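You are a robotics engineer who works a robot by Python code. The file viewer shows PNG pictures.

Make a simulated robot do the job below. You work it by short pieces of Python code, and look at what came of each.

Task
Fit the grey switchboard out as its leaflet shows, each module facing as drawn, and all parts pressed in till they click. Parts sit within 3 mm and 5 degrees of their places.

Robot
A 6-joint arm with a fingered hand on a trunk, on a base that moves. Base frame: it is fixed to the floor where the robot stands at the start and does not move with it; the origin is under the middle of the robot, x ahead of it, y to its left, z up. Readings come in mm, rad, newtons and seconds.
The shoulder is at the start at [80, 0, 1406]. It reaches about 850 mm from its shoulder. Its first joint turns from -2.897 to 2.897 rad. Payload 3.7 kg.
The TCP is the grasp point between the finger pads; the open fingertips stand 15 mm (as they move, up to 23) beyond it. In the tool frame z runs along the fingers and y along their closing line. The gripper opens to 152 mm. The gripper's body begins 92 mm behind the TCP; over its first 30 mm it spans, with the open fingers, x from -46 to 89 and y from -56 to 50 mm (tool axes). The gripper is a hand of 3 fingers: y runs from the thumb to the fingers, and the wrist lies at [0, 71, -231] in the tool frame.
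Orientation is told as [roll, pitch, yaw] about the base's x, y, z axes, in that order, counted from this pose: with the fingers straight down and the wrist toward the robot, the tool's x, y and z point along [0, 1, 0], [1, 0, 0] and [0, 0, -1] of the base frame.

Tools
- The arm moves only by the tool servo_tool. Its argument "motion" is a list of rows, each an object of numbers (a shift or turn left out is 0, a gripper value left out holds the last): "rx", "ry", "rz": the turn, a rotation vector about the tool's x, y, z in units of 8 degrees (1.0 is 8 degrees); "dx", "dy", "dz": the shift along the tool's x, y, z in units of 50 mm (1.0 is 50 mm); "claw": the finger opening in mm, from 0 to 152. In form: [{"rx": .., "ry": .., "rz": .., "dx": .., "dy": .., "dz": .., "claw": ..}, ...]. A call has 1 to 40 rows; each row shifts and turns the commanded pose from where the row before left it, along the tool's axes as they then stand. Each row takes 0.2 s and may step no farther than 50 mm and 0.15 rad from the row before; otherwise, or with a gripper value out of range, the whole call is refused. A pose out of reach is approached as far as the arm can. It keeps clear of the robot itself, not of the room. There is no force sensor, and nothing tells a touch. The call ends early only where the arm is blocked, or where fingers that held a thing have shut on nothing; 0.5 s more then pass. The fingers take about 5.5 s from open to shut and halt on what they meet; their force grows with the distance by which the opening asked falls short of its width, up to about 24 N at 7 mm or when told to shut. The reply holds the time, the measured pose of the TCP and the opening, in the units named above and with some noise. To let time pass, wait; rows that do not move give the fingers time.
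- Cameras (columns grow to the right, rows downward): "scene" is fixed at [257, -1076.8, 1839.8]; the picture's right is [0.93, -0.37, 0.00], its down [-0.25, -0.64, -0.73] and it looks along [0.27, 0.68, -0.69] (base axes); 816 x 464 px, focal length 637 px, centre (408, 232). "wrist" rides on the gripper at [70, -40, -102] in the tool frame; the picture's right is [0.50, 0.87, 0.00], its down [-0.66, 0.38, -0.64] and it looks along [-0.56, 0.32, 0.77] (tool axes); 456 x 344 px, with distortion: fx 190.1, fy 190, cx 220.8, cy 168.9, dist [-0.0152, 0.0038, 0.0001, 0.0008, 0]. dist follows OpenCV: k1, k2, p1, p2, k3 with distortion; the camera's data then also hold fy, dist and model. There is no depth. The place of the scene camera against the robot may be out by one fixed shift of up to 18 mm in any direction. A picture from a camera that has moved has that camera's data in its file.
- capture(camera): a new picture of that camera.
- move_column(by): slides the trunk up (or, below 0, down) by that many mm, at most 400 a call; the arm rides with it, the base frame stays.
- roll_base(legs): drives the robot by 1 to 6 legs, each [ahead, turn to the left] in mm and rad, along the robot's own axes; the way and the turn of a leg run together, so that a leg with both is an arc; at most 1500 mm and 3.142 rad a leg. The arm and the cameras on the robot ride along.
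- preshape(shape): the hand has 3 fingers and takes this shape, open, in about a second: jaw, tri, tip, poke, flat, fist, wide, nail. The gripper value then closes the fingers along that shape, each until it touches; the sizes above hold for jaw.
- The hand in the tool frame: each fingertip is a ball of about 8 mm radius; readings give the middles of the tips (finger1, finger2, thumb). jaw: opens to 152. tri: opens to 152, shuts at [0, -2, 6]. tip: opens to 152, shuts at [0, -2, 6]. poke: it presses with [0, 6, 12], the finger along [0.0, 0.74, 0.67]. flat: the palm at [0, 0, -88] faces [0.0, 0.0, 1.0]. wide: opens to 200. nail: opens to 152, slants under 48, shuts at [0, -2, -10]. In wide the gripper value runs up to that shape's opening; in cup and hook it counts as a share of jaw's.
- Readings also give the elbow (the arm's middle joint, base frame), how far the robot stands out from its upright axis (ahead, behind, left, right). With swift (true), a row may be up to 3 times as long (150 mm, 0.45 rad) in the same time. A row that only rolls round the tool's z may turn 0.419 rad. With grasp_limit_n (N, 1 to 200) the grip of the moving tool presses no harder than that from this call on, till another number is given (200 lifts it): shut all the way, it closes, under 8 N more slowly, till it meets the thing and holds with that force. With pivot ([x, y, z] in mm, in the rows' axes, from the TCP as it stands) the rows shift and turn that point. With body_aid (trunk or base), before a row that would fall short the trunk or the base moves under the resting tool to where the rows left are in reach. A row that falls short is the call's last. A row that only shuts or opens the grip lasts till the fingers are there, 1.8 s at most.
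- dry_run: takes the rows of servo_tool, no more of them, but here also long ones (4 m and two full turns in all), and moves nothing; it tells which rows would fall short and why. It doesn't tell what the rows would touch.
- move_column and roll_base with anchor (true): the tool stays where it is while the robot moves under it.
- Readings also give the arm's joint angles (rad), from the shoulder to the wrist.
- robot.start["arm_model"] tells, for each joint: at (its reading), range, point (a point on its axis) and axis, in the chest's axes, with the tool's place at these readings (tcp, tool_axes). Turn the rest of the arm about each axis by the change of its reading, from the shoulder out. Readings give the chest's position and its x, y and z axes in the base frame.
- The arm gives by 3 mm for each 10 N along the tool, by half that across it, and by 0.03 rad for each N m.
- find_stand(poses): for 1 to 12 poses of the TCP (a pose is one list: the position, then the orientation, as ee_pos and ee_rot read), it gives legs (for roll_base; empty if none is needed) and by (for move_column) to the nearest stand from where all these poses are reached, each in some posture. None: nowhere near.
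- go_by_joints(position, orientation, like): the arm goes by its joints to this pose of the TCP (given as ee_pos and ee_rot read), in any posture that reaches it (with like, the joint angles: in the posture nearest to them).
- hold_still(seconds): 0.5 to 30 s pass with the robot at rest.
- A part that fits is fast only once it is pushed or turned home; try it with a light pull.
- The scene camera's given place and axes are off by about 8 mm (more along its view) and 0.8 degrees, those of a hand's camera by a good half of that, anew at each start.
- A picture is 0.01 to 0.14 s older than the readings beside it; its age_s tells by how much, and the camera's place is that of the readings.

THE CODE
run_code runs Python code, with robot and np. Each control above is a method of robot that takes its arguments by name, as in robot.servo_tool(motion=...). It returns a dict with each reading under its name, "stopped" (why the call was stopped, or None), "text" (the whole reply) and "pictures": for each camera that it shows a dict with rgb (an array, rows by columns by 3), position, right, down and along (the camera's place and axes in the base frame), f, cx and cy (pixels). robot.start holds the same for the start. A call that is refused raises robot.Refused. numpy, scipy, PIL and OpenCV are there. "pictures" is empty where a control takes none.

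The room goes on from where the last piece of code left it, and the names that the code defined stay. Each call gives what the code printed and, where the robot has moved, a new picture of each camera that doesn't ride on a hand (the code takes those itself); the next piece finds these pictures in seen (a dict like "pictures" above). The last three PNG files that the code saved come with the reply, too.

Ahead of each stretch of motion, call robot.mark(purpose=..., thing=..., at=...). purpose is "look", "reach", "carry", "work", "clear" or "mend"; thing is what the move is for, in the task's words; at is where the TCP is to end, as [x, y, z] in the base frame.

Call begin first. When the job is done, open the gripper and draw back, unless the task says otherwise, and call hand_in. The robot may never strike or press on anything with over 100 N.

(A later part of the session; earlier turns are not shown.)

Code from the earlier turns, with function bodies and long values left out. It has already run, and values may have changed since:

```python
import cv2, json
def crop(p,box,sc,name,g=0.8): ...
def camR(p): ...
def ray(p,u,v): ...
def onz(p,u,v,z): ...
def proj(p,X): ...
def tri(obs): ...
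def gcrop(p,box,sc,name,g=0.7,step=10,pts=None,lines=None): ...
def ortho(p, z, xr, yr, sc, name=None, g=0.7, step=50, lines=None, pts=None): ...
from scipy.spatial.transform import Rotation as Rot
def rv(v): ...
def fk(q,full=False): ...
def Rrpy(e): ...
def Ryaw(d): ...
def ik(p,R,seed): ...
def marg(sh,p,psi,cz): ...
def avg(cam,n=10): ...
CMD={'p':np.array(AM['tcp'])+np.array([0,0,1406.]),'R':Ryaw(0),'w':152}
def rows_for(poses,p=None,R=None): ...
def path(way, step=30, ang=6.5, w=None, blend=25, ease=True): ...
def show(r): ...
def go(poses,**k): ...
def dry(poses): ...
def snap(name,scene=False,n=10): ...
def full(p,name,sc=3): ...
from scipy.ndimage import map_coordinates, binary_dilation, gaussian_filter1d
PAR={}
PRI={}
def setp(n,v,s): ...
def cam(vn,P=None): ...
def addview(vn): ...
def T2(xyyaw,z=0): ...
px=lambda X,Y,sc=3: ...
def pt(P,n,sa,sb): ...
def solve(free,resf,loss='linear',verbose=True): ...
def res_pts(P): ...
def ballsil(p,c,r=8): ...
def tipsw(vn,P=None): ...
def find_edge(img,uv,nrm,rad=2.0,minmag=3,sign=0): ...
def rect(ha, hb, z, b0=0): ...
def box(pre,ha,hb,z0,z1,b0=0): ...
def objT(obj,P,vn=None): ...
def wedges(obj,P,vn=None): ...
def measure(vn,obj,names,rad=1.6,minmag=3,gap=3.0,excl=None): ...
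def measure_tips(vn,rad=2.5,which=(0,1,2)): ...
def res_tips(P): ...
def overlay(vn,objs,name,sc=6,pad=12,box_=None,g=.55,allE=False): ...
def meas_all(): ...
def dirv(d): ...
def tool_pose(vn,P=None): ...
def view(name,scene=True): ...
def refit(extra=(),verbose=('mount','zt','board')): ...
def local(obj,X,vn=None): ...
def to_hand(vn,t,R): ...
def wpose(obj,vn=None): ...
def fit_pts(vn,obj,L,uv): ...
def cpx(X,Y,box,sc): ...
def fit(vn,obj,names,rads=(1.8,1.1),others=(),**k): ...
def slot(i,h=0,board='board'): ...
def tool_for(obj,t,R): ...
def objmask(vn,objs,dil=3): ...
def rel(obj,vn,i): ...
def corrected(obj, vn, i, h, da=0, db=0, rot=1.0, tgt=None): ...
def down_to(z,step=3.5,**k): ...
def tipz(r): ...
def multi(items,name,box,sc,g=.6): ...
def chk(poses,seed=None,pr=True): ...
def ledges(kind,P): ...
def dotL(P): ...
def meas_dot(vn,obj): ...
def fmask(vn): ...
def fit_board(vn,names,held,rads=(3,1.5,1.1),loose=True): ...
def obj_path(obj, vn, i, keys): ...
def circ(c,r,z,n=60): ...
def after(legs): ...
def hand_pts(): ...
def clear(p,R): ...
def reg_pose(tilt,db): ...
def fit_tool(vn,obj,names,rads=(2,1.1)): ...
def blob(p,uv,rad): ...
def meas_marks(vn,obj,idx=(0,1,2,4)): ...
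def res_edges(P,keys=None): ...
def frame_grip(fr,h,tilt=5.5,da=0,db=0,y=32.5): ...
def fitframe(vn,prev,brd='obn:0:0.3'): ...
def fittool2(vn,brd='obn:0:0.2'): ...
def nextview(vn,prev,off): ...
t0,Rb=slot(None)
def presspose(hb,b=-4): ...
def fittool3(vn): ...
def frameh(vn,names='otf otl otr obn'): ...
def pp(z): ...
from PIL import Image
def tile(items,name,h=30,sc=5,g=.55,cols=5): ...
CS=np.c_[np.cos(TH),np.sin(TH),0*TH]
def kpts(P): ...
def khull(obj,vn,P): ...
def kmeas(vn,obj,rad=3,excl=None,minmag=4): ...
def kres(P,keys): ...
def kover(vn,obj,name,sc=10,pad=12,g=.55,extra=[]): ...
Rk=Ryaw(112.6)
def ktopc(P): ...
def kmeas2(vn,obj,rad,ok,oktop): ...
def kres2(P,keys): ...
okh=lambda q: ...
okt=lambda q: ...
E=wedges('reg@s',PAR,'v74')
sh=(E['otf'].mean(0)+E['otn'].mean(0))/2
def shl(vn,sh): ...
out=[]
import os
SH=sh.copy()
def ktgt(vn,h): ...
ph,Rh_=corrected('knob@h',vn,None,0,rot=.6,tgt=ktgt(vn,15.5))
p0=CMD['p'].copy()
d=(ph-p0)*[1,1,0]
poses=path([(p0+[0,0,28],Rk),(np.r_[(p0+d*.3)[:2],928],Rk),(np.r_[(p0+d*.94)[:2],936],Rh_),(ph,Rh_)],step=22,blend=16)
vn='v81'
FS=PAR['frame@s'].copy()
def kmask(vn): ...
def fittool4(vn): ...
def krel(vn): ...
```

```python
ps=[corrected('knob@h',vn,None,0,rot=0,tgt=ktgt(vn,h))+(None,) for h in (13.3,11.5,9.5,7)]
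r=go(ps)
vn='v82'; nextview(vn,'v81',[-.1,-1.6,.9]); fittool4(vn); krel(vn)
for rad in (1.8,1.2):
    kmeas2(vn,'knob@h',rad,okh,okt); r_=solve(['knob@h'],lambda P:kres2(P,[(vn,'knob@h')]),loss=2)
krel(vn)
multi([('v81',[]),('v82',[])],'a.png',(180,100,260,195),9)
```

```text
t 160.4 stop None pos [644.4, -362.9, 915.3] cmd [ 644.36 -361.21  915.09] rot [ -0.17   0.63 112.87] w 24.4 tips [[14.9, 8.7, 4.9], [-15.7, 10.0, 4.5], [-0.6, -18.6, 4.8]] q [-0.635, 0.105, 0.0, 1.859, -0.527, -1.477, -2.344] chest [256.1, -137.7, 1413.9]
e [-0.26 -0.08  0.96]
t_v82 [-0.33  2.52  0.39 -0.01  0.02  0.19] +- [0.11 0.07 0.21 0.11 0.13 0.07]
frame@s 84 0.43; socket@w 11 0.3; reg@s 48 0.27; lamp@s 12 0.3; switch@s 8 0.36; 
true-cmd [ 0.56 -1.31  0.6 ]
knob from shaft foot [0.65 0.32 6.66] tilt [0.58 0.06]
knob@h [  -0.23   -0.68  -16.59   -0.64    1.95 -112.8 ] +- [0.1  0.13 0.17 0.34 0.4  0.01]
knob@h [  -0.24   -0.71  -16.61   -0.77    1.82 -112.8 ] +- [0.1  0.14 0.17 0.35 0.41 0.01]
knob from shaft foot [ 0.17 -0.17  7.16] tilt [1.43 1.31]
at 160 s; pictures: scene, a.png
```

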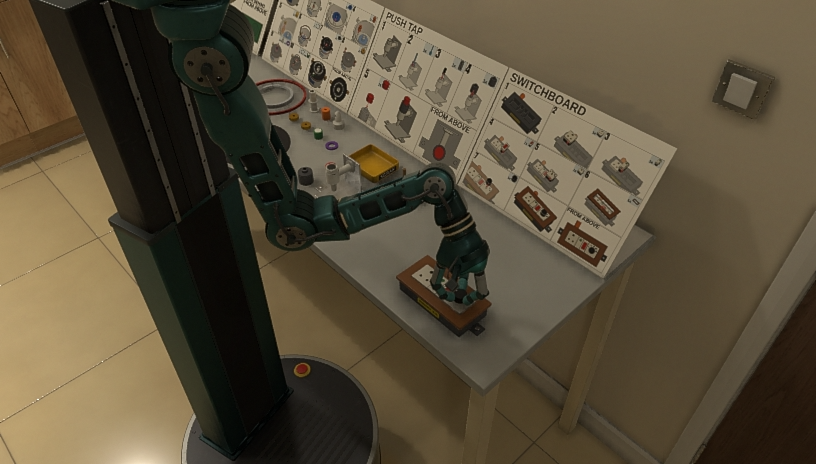

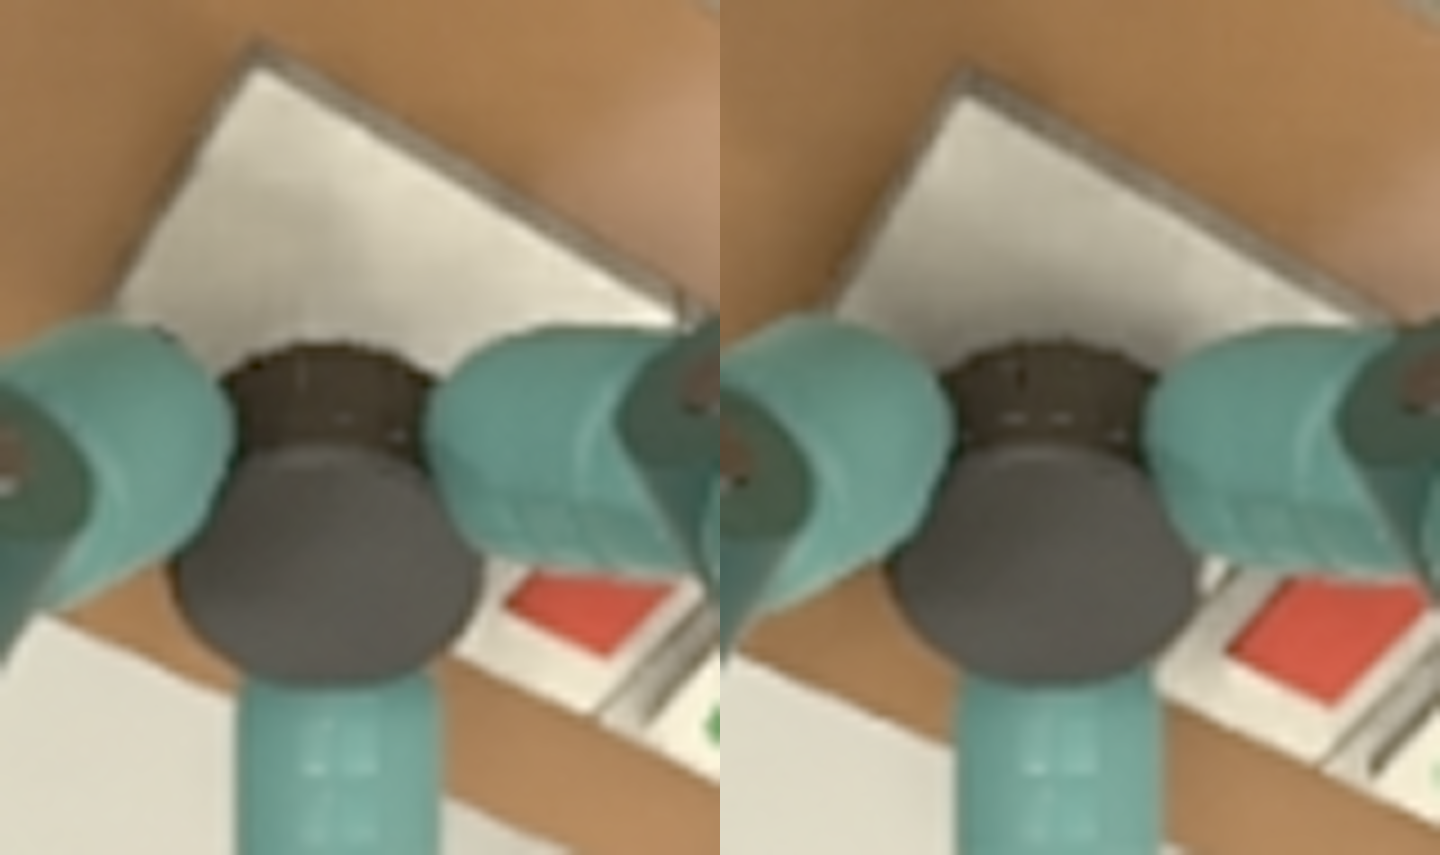

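```python
PK=CMD['p']+np.array([-.4,-.1,0])
def kp(z): return np.r_[PK[:2],z]
RK=CMD['R'].copy()
robot.mark(purpose='work',thing='black knob',at=[float(x) for x in kp(908.5)])
r=go([(kp(z),RK,None) for z in (912,909,906,903)],grasp_limit_n=24)
def kcheck(vn,prev):
    nextview(vn,prev,[.4,-1.2,0]); fittool4(vn)
    for rad in (2.5,1.8,1.2):
        kmeas2(vn,'knob@h',rad,okh,okt); r_=solve(['knob@h'],lambda P:kres2(P,[(vn,'knob@h')]),loss=2,verbose=rad==1.2)
    krel(vn); print('tips over plate',tipsw(vn)[:,2]-SH[2])
    multi([(prev,[]),(vn,[])],'a.png',(180,100,260,195),9)
vn='v83'; kcheck(vn,'v82')
```

```text
t 161.7 stop None pos [644.9, -363.3, 909.1] cmd [ 643.96 -361.31  903.  ] rot [ -0.29   0.86 112.76] w 26.0 tips [[14.9, 8.7, 4.9], [-14.5, 8.6, 5.0], [0.4, -17.7, 3.7]] q [-0.634, 0.098, 0.0, 1.833, -0.529, -1.443, -2.325] chest [255.4, -137.2, 1414.6]
e [-1.06  0.41 -6.49]
t_v83 [-1.18  2.4  -0.91 -0.02  0.03  0.2 ] +- [0.1  0.07 0.2  0.11 0.13 0.07]
frame@s 75 0.34; socket@w 9 0.26; reg@s 39 0.28; lamp@s 12 0.39; switch@s 9 0.26; 
true-cmd [ 0.6  -1.73  5.19]
knob@h [   0.5    -0.77  -14.64    1.65    2.   -112.8 ] +- [0.1  0.14 0.17 0.34 0.43 0.01]
knob from shaft foot [-0.39 -0.    1.62] tilt [ 1.43 -0.94]
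tips over plate [11.17 11.2  12.83]
at 162 s; pictures: scene, a.png
```

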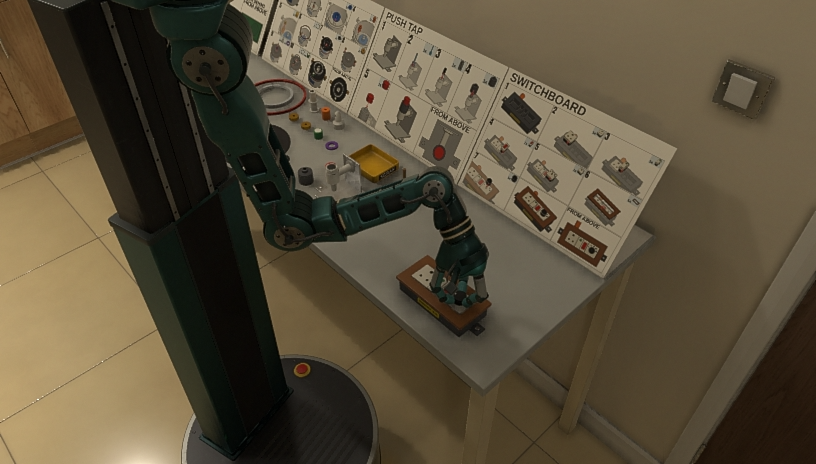

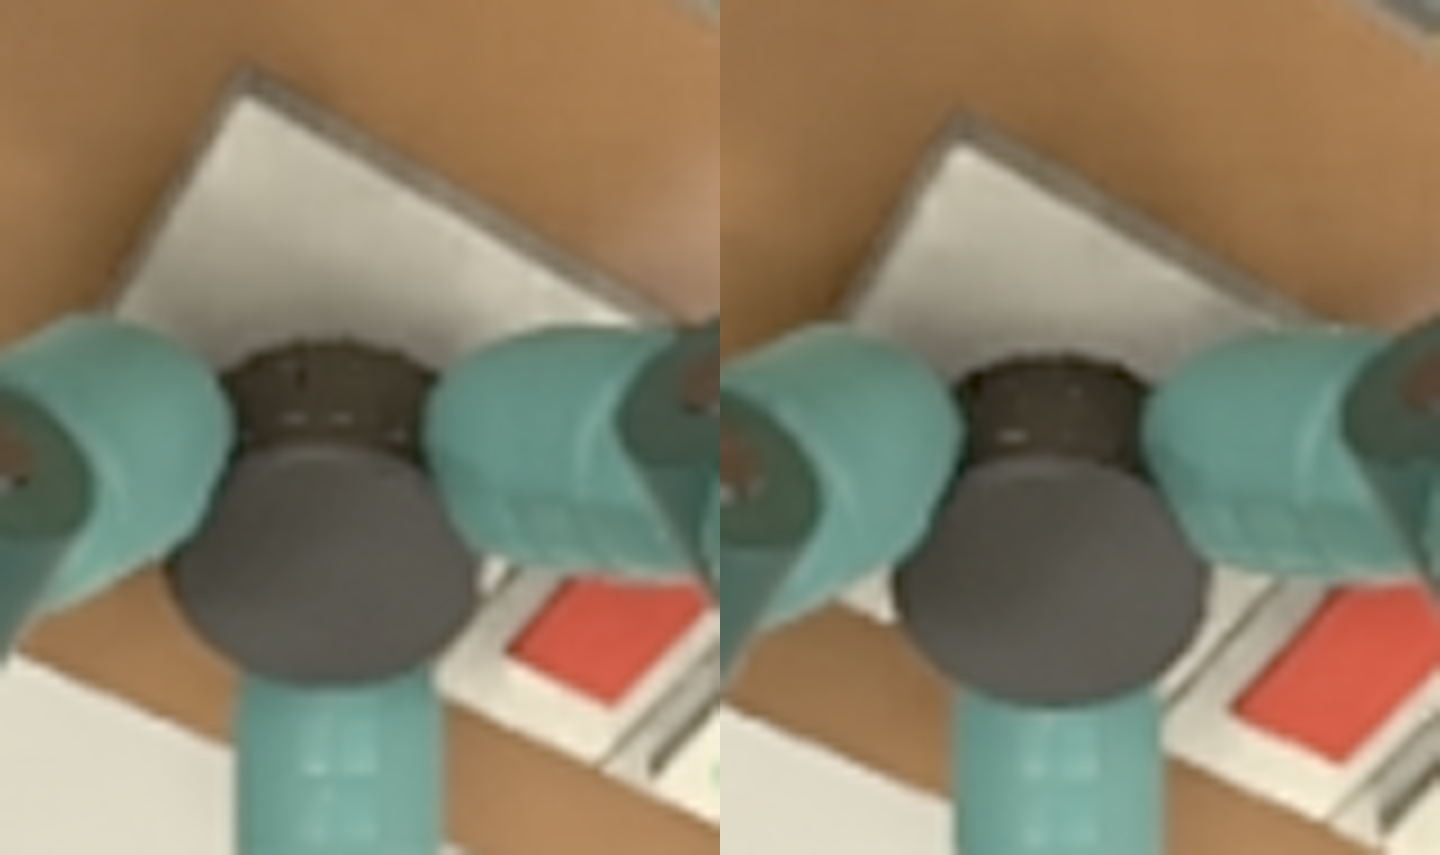

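```python
robot.mark(purpose='clear',thing='black knob',at=[float(x) for x in kp(909)])
r=go([(kp(908.5),RK,38),(kp(908.5),RK,38)],grasp_limit_n=200)
o,R=wpose('knob@h','v83'); setp('knob@s',np.r_[o,0,0,0],[2,2,4,2,2,.01])
vn='v84'; nextview(vn,'v83',[.4,-1.4,0]); fittool4(vn)
def kworld(vn,ok,okt_,tight=False):
    PRI['knob@s']=(np.r_[SH+[0,0,1],0,0,0],np.array([.1,.1,4,.3,.3,.01]) if tight else np.array([2,2,4,2,2,.01]))
    for rad in (2,1.5,1.2):
        kmeas2(vn,'knob@s',rad,ok,okt_); r_=solve(['knob@s'],lambda P:kres2(P,[(vn,'knob@s')]),loss=2,verbose=False)
    print('knob',PAR['knob@s'][:3]-SH,PAR['knob@s'][3:],'rms px',r_.std()/6,len(r_))
def free(vn,it=1):
    m=binary_dilation(fmask(vn),iterations=it) if it else fmask(vn)
    return lambda q: not m[int(round(q[1])),int(round(q[0]))]
kworld(vn,free(vn,0),lambda q:q[1]<154 and 208<q[0]<224); kworld(vn,free(vn,0),lambda q:q[1]<154 and 208<q[0]<224,True)
kover(vn,'knob@s','a.png',sc=12,pad=20)
```

```text
t 162.6 stop None pos [644.6, -364.8, 909.2] cmd [ 643.96 -361.31  908.5 ] rot [ -0.06   0.57 112.87] w 36.1 tips [[19.9, 11.2, 5.6], [-19.8, 11.5, 4.5], [0.1, -23.9, 5.8]] q [-0.63, 0.098, 0.0, 1.84, -0.527, -1.452, -2.334] chest [256.5, -138.1, 1413.8]
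e [0.1  1.83 0.21]
t_v84 [-1.37  3.14 -0.23 -0.02  0.02  0.14] +- [0.1  0.07 0.2  0.11 0.13 0.07]
frame@s 80 0.33; socket@w 12 0.24; reg@s 35 0.29; lamp@s 12 0.26; switch@s 8 0.35; 
true-cmd [ 0.12 -2.49  0.47]
knob [0.27 0.21 0.65] [-0.39 -0.49 -0.  ] rms px 0.17200673335900332 73
knob [0.06 0.08 0.95] [-0.09 -0.03 -0.  ] rms px 0.18733310483092272 72
at 163 s; pictures: scene, a.png
```

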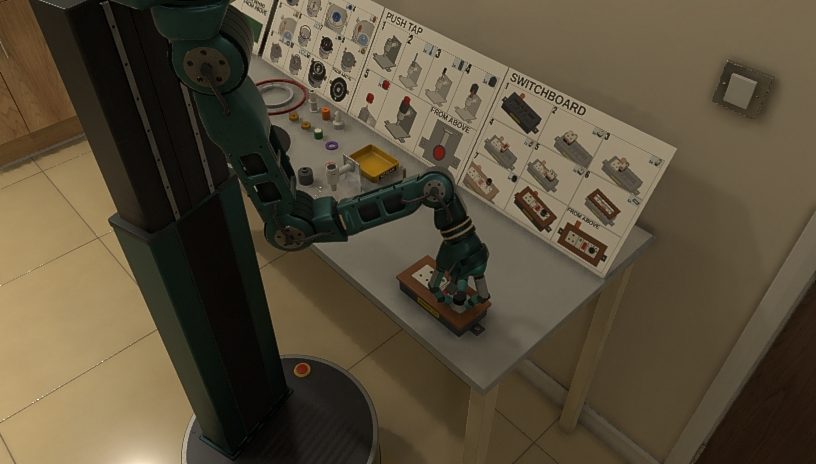

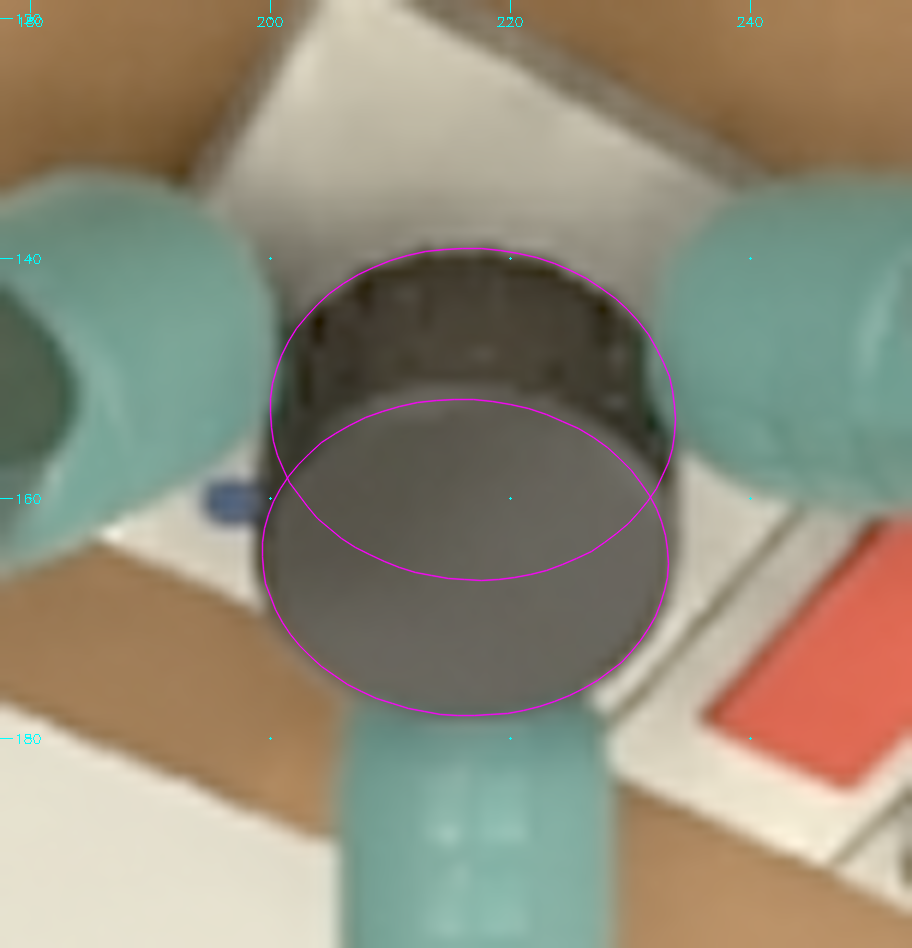

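```python
PK[1]+=.7
robot.mark(purpose='reach',thing='black knob',at=[float(x) for x in kp(924.5)])
r=go([(kp(918),RK,38),(kp(927),RK,38),(kp(929),RK,0),(kp(929),RK,0)],grasp_limit_n=200)
vn='v85'; nextview(vn,'v84',[.2,-1.8,0]); fittool4(vn)
print(tipsw(vn)-SH)
kworld(vn,free(vn,1),lambda q:False,True)
kover(vn,'knob@s','a.png',sc=12,pad=20)
```

```text
t 163.9 stop None pos [644.7, -362.0, 930.0] cmd [ 643.96 -360.61  929.  ] rot [ -0.06   0.69 112.87] w 17.6 tips [[16.2, 9.6, 5.5], [-14.6, 9.8, 6.0], [-0.2, -16.2, 6.2]] q [-0.635, 0.113, 0.0, 1.901, -0.525, -1.518, -2.37] chest [256.6, -138.1, 1413.9]
e [-0.02 -1.41 -0.77]
t_v85 [-1.48  1.89 -0.55 -0.04 -0.18  0.19] +- [0.13 0.08 0.22 0.12 0.12 0.07]
frame@s 77 0.39; socket@w 11 0.27; reg@s 59 0.23; lamp@s 8 0.27; switch@s 8 0.17; 
true-cmd [ 0.11 -1.64  0.45]
[[-20.16   2.62  31.84]
 [  8.11  14.87  31.44]
 [  5.04 -14.7   31.55]]
knob [0.08 0.05 1.39] [-0.1   0.05  0.  ] rms px 0.1610984399856101 46
at 164 s; pictures: scene, a.png
```

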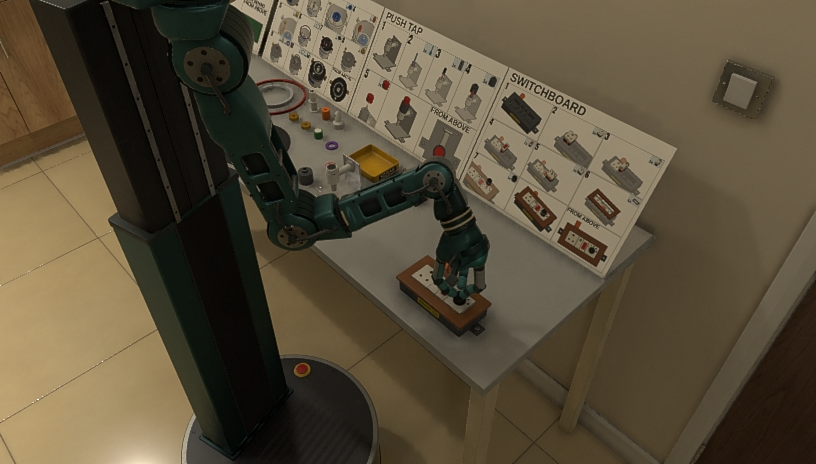

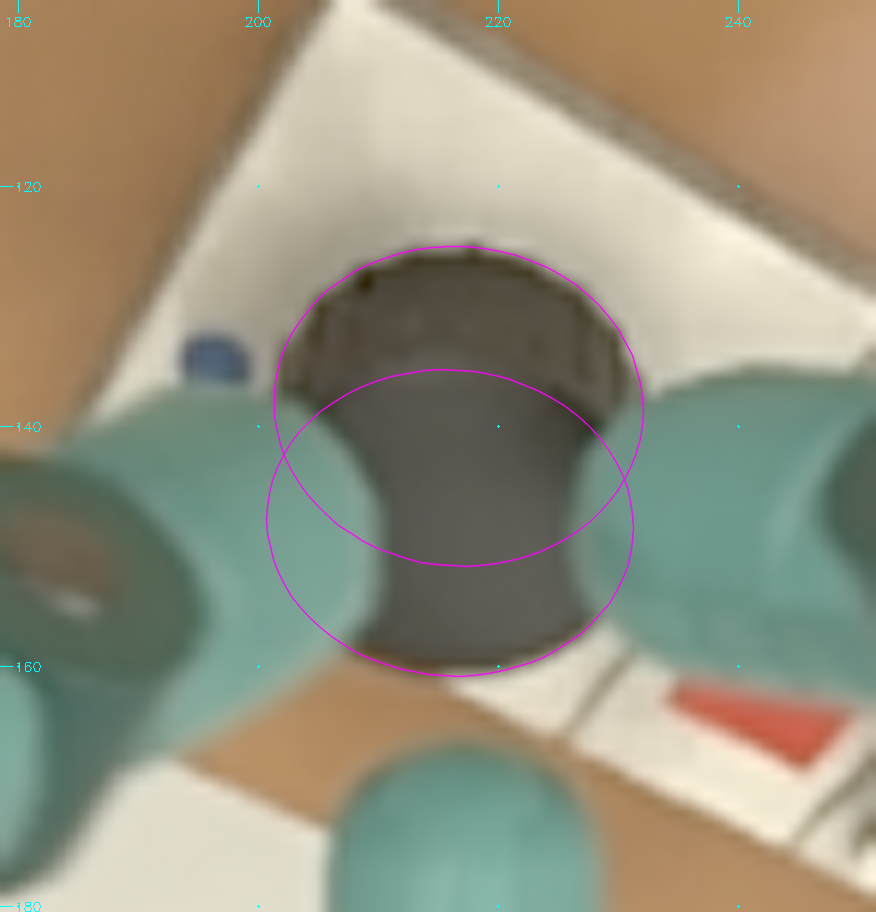

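```python
r=go([(kp(928),RK,0),(kp(927),RK,0)])
T=np.array(r['fingertips']); print(T)
if np.linalg.norm(T[:,:2],axis=1).max()<11.5:
    robot.mark(purpose='work',thing='black knob',at=[float(x) for x in kp(923.5)])
    r=go([(kp(z),RK,0) for z in (924,921,918,915,912.5)])
    vn='v86'; nextview(vn,'v85',[.2,-1.2,0]); fittool4(vn)
    print(tipsw(vn)-SH)
    kworld(vn,free(vn,1),lambda q:False,True)
    kover(vn,'knob@s','a.png',sc=12,pad=20)
```

```text
t 165.0 stop None pos [644.1, -362.6, 927.7] cmd [ 643.96 -360.61  927.  ] rot [ -0.06   0.57 112.87] w 0.0 tips [[6.6, 4.5, 5.4], [-6.7, 4.0, 6.9], [-0.1, -7.2, 7.1]] q [-0.635, 0.112, 0.0, 1.895, -0.525, -1.515, -2.367] chest [256.6, -138.1, 1413.9]
[[ 6.6  4.5  5.4]
 [-6.7  4.   6.9]
 [-0.1 -7.2  7.1]]
t 166.2 stop None pos [645.1, -363.6, 926.4] cmd [ 643.96 -360.61  912.5 ] rot [ -0.74   1.38 112.93] w 0.0 tips [[6.0, 3.1, 5.2], [-5.6, 3.4, 6.5], [-0.1, -5.4, 6.2]] q [-0.634, 0.11, 0.0, 1.88, -0.529, -1.485, -2.351] chest [252.0, -135.6, 1415.3]
e [ -0.31   2.04 -13.35]
t_v86 [-0.73  2.59 -1.44 -0.01 -0.05  0.08] +- [0.12 0.07 0.23 0.11 0.12 0.07]
frame@s 78 0.38; Traceback (most recent call last):
  File "code120", line 16, in fittool4
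    r=res_edges(PAR,[k]); print(k[1],len(r),round(np.sqrt(np.mean(r**2)),2),end='; ')
  File "code72", line 17, in res_edges
    r=[_res_edges2(P,keys)]
       ~~~~~~~~~~~^^^^^^^^
  File "code37", line 23, in res_edges
    r=[_res_edges(P,keys)]
       ~~~~~~~~~~^^^^^^^^
  File "code15", line 83, in res_edges
    return np.concatenate(r)
           ~~~~~~~~~~~~~~^^^
ValueError: need at least one array to concatenate
at 166 s; pictures: scene
```

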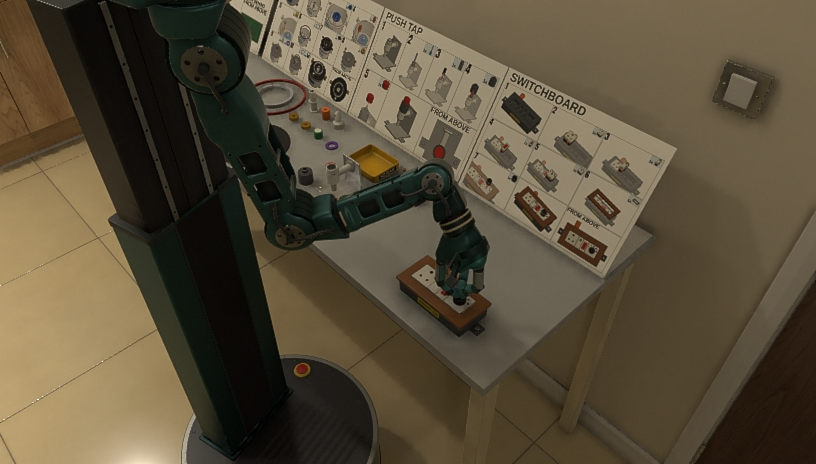

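```python
print('true-cmd',tool_pose(vn)[0]-CMD['p']); print(tipsw(vn)-SH)
kworld(vn,lambda q:q[1]<137.5,lambda q:False,True)
kover(vn,'knob@s','a.png',sc=12,pad=20)
kworld('v85',lambda q:q[1]<135.5,lambda q:False,True)
kworld('v84',lambda q:q[1]<147,lambda q:False,True)
multi([('v85',[]),(vn,[])],'b.png',(180,90,260,185),9)
```

```text
true-cmd [ 1.26 -2.53 12.46]
[[-7.   -0.28 27.68]
 [ 3.58  4.51 26.53]
 [ 1.95 -5.73 26.97]]
knob [0.03 0.   1.25] [ 0.04 -0.07 -0.  ] rms px 0.1430479002047775 33
knob [ 0.05 -0.03  1.65] [-0.01 -0.06  0.  ] rms px 0.1704818097620474 33
knob [ 0.05 -0.02  1.14] [ 0.08 -0.02  0.  ] rms px 0.12176804829334431 29
at 166 s; pictures: a.png, b.png
```

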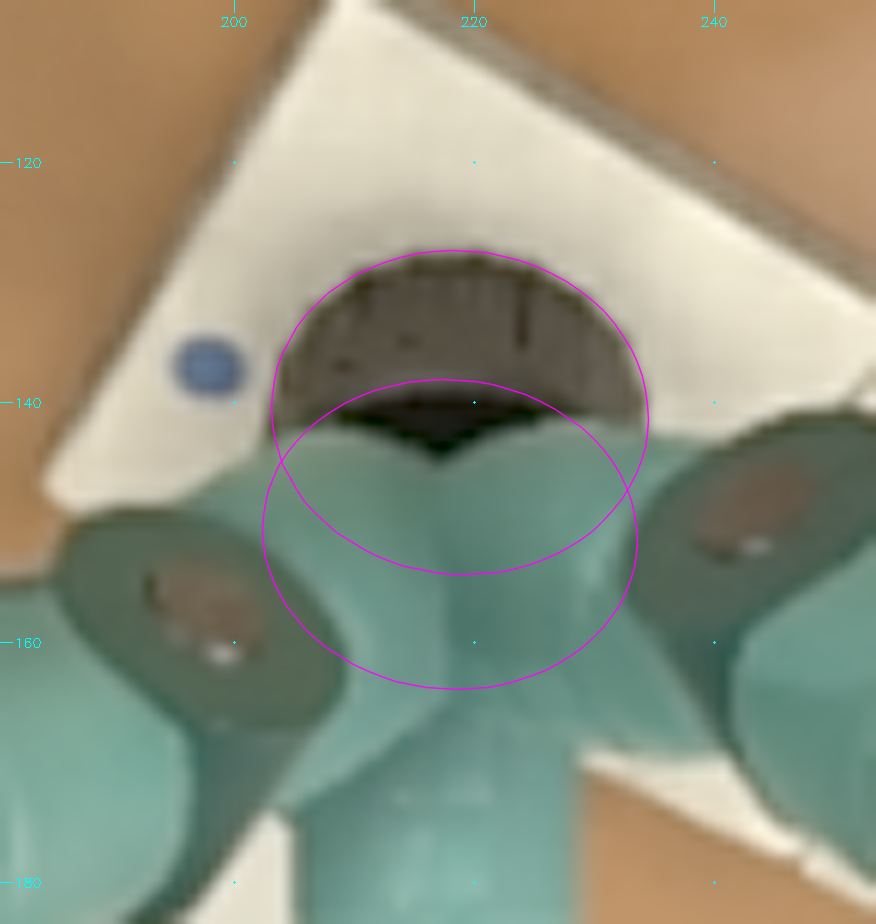

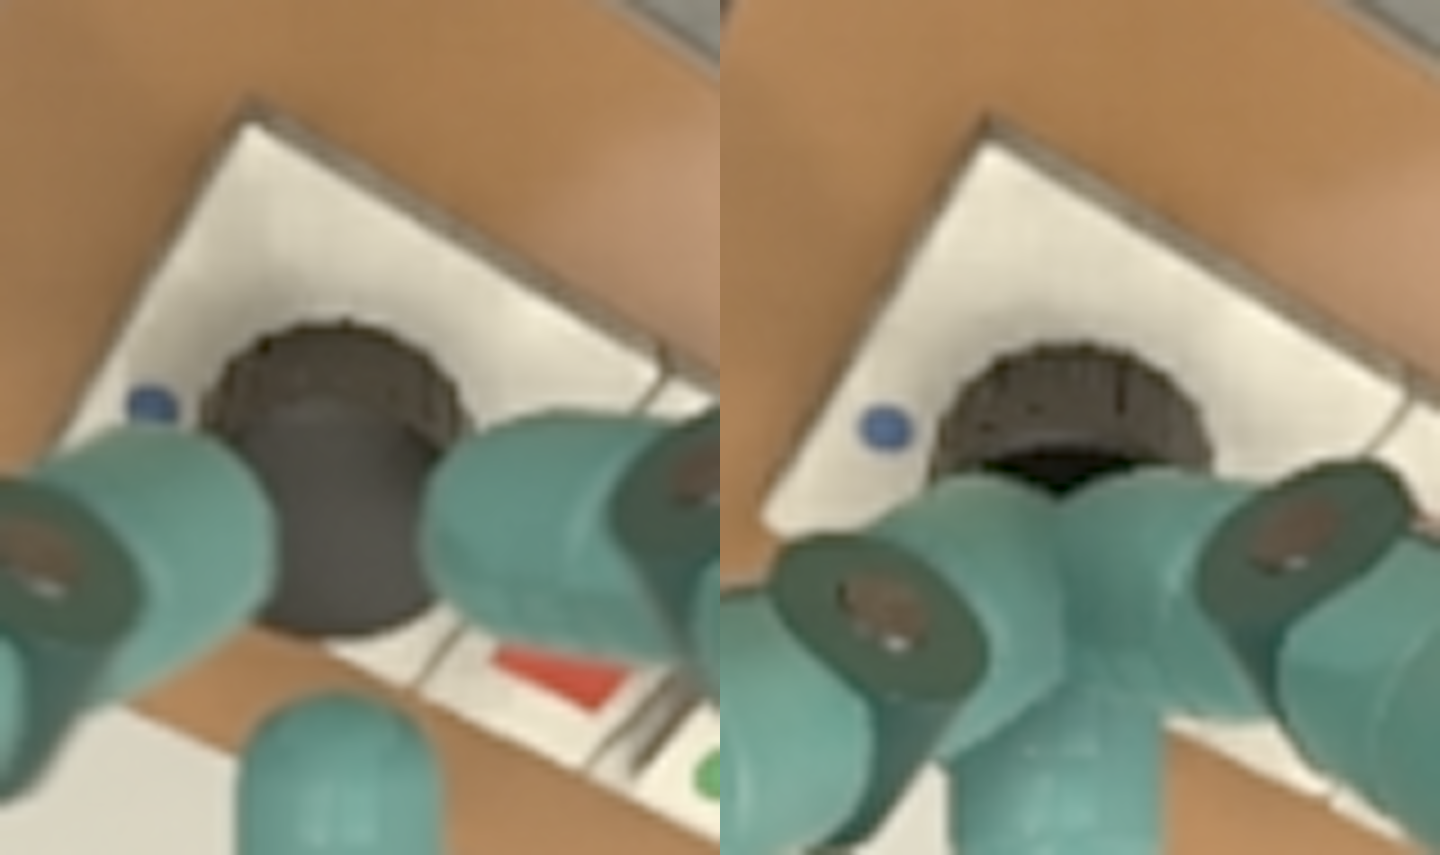

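```python
robot.mark(purpose='reach',thing='black knob',at=[float(x) for x in kp(910.5)])
r=go([(kp(920),RK,0),(kp(927.5),RK,0),(kp(927.5),RK,40)])
T=np.array(r['fingertips']); print(T)
assert np.linalg.norm(T[:,:2],axis=1).min()>21
r=go([(kp(922),RK,40),(kp(915),RK,40),(kp(910.5),RK,40),(kp(910.5),RK,16)],grasp_limit_n=15)
def ft(vn):
    try: fittool4(vn)
    except ValueError: print('\ntrue-cmd',tool_pose(vn)[0]-CMD['p'])
vn='v87'; nextview(vn,'v84',[.2,-1.8,0]); ft(vn)
kworld(vn,okh,okt,True); print(tipsw(vn)-SH)
kover(vn,'knob@s','a.png',sc=12,pad=20)
```

```text
t 167.7 stop None pos [643.9, -361.9, 929.7] cmd [ 643.96 -360.61  927.5 ] rot [  0.     0.63 112.93] w 38.4 tips [[23.8, 14.5, 5.9], [-23.3, 14.3, 6.0], [-0.1, -27.9, 5.8]] q [-0.634, 0.113, 0.0, 1.897, -0.525, -1.517, -2.368] chest [256.1, -137.6, 1414.1]
[[ 23.8  14.5   5.9]
 [-23.3  14.3   6. ]
 [ -0.1 -27.9   5.8]]
t 169.8 stop None pos [645.8, -361.9, 910.4] cmd [ 643.96 -360.61  910.5 ] rot [  0.     0.63 112.93] w 25.9 tips [[16.5, 8.6, 4.7], [-16.1, 9.4, 4.9], [0.0, -19.2, 5.2]] q [-0.635, 0.099, 0.0, 1.843, -0.529, -1.459, -2.332] chest [256.3, -137.8, 1414.2]
e [-1.12 -1.51  0.33]
t_v87 [-1.65  1.72  0.17 -0.03 -0.01  0.09] +- [0.1  0.07 0.2  0.11 0.13 0.07]
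frame@s 82 0.45; socket@w 11 0.27; reg@s 40 0.4; lamp@s 12 0.29; switch@s 9 0.35; 
true-cmd [ 1.04 -1.71  0.07]
knob [-0.01  0.09  1.43] [-0.08  0.16 -0.  ] rms px 0.20038917987251081 65
[[-19.14   1.54  13.85]
 [ 10.55  15.02  13.64]
 [  6.92 -17.6   13.67]]
at 170 s; pictures: scene, a.png
```

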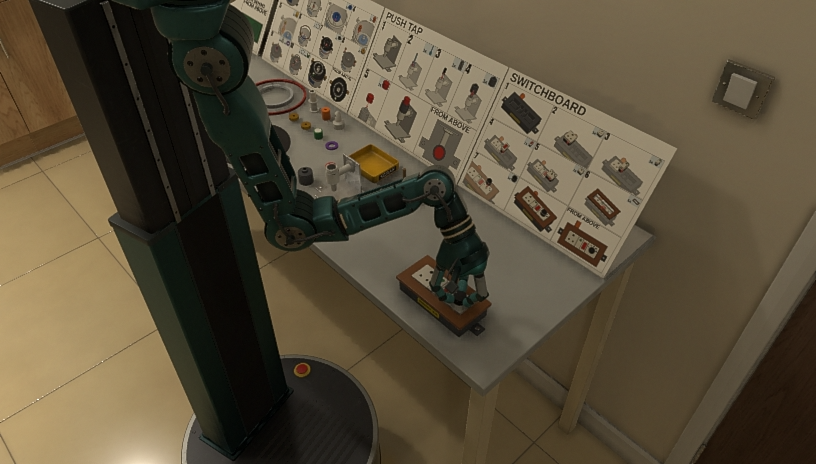

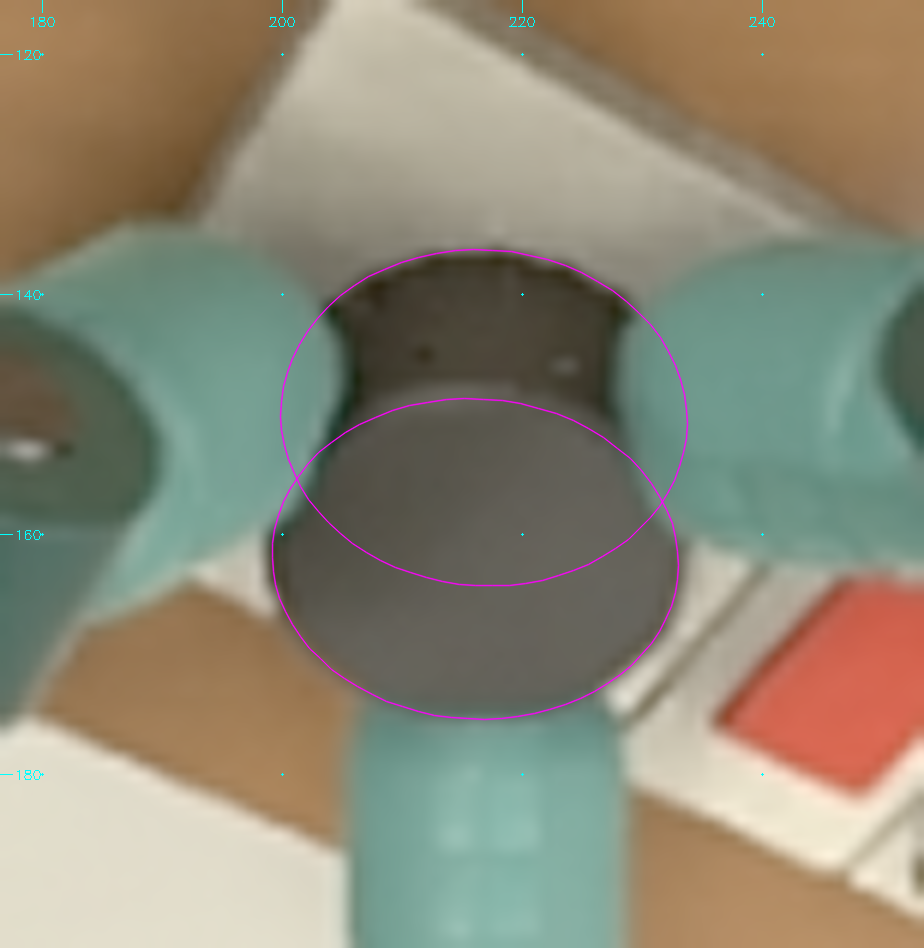

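```python
robot.mark(purpose='work',thing='black knob',at=[float(x) for x in kp(911)])
r=go([(kp(912),RK,None),(kp(913.3),RK,None)])
vn='v88'; nextview(vn,'v87',[1,-1.7,0]); ft(vn)
kworld(vn,okh,okt,True); print(tipsw(vn)-SH)
multi([('v87',[]),(vn,[])],'b.png',(180,90,260,185),9)
```

```text
t 170.7 stop None pos [645.5, -362.2, 911.8] cmd [ 643.96 -360.61  913.3 ] rot [  0.     0.52 112.93] w 24.9 tips [[16.5, 8.6, 4.7], [-14.6, 9.1, 5.1], [0.1, -19.2, 5.9]] q [-0.635, 0.101, 0.0, 1.848, -0.527, -1.464, -2.337] chest [255.7, -137.3, 1414.1]
e [0.26 0.31 1.33]
t_v88 [-1.3   1.98 -0.09 -0.   -0.01  0.13] +- [0.11 0.07 0.21 0.11 0.13 0.07]
frame@s 83 0.43; socket@w 11 0.33; reg@s 43 0.42; lamp@s 12 0.22; switch@s 8 0.34; 
true-cmd [ 1.09 -1.75 -1.59]
knob [-0.01  0.1   1.29] [-0.08  0.04  0.  ] rms px 0.24418961220768207 62
[[-19.1    1.5   15.  ]
 [  9.33  14.14  14.6 ]
 [  6.89 -17.67  14.06]]
at 171 s; pictures: scene, b.png
```

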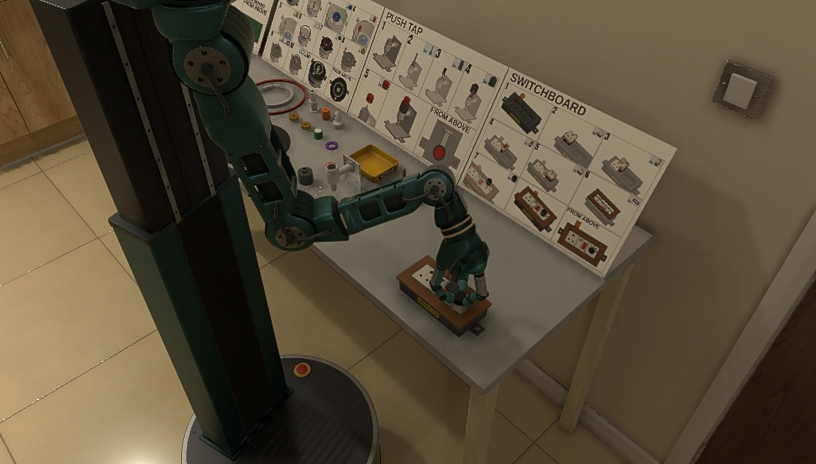

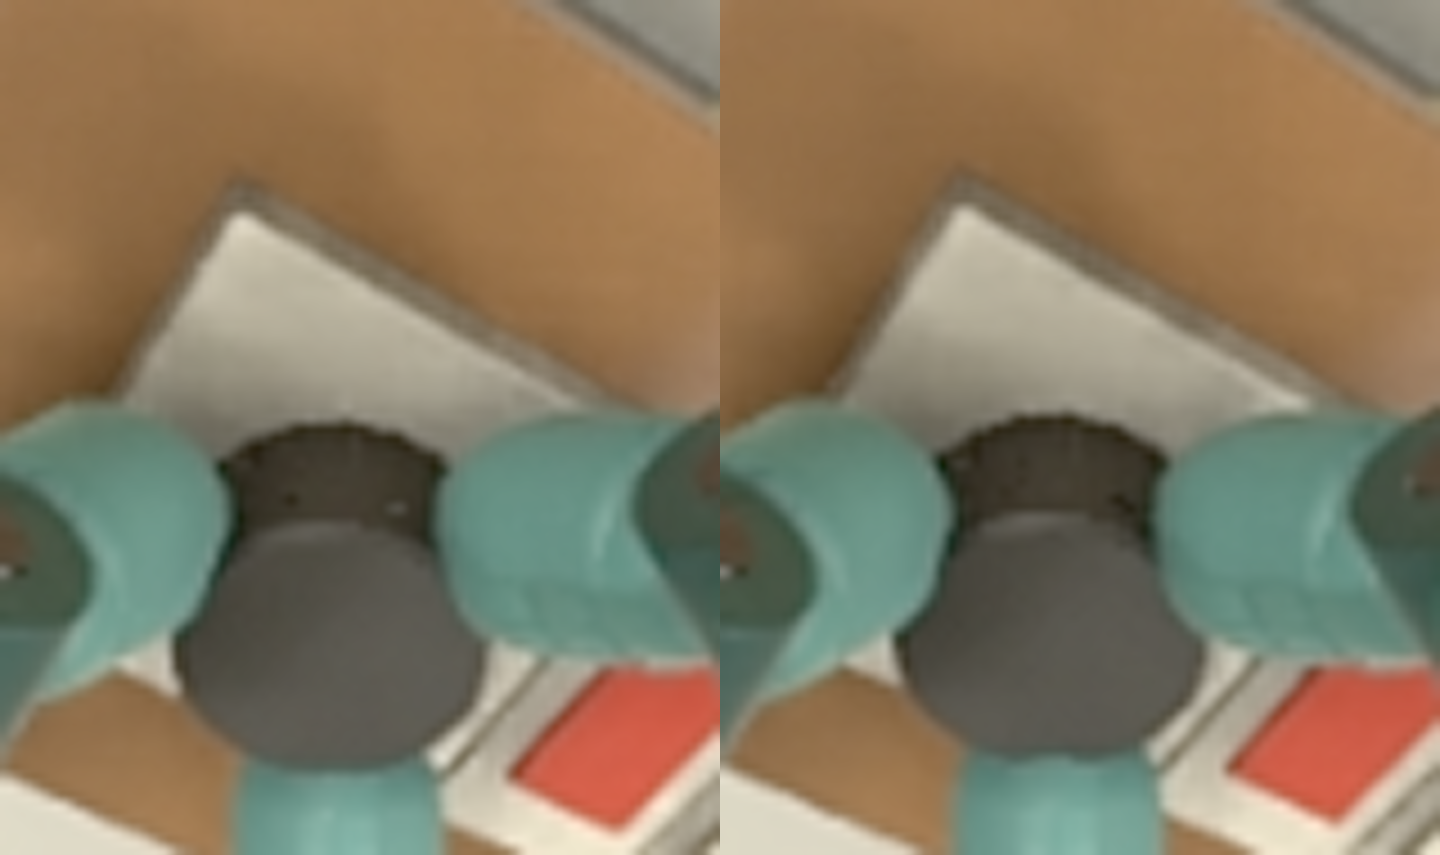

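```python
pe=kp(1050)+np.array([-8,15,0])
robot.mark(purpose='clear',thing='black knob',at=[float(x) for x in pe])
r=go([(kp(913.3),RK,50)],grasp_limit_n=200)
T=np.array(r['fingertips']); assert np.linalg.norm(T[:,:2],axis=1).min()>24
r=go(path([(kp(950),RK),(pe,RK)],step=26,w=95))
vn='v89'; nextview(vn,'v85',[0,-1.5,0])
gcrop(cam(vn),(165,50,315,165),9,'a.png',g=.7,step=20)
overlay(vn,['frame@s','socket@w','switch@s','lamp@s','reg@s'],'b.png',sc=9,box_=(165,50,315,165))
gcrop(cam('S_'+vn),(385,165,625,345),6,'c.png',g=.6,step=20)
```

```text
t 172.2 stop None pos [645.3, -362.4, 915.0] cmd [ 643.96 -360.61  913.3 ] rot [  0.     0.63 112.93] w 49.7 tips [[29.5, 17.3, 6.5], [-28.1, 16.4, 6.0], [0.2, -32.8, 5.7]] q [-0.635, 0.103, 0.0, 1.852, -0.527, -1.468, -2.339] chest [255.2, -137.0, 1414.1]
t 174.1 stop None pos [636.0, -345.8, 1050.3] cmd [ 635.96 -345.61 1050.  ] rot [  0.     0.63 113.04] w 94.5 tips [[48.2, 28.0, 6.5], [-48.1, 28.2, 6.7], [-0.4, -55.9, 6.0]] q [-0.679, 0.267, 0.0, 2.218, -0.59, -1.937, -2.59] chest [255.4, -137.0, 1414.1]
e [ 0.59 -1.06  0.25]
at 174 s; pictures: scene, a.png, b.png, c.png
```

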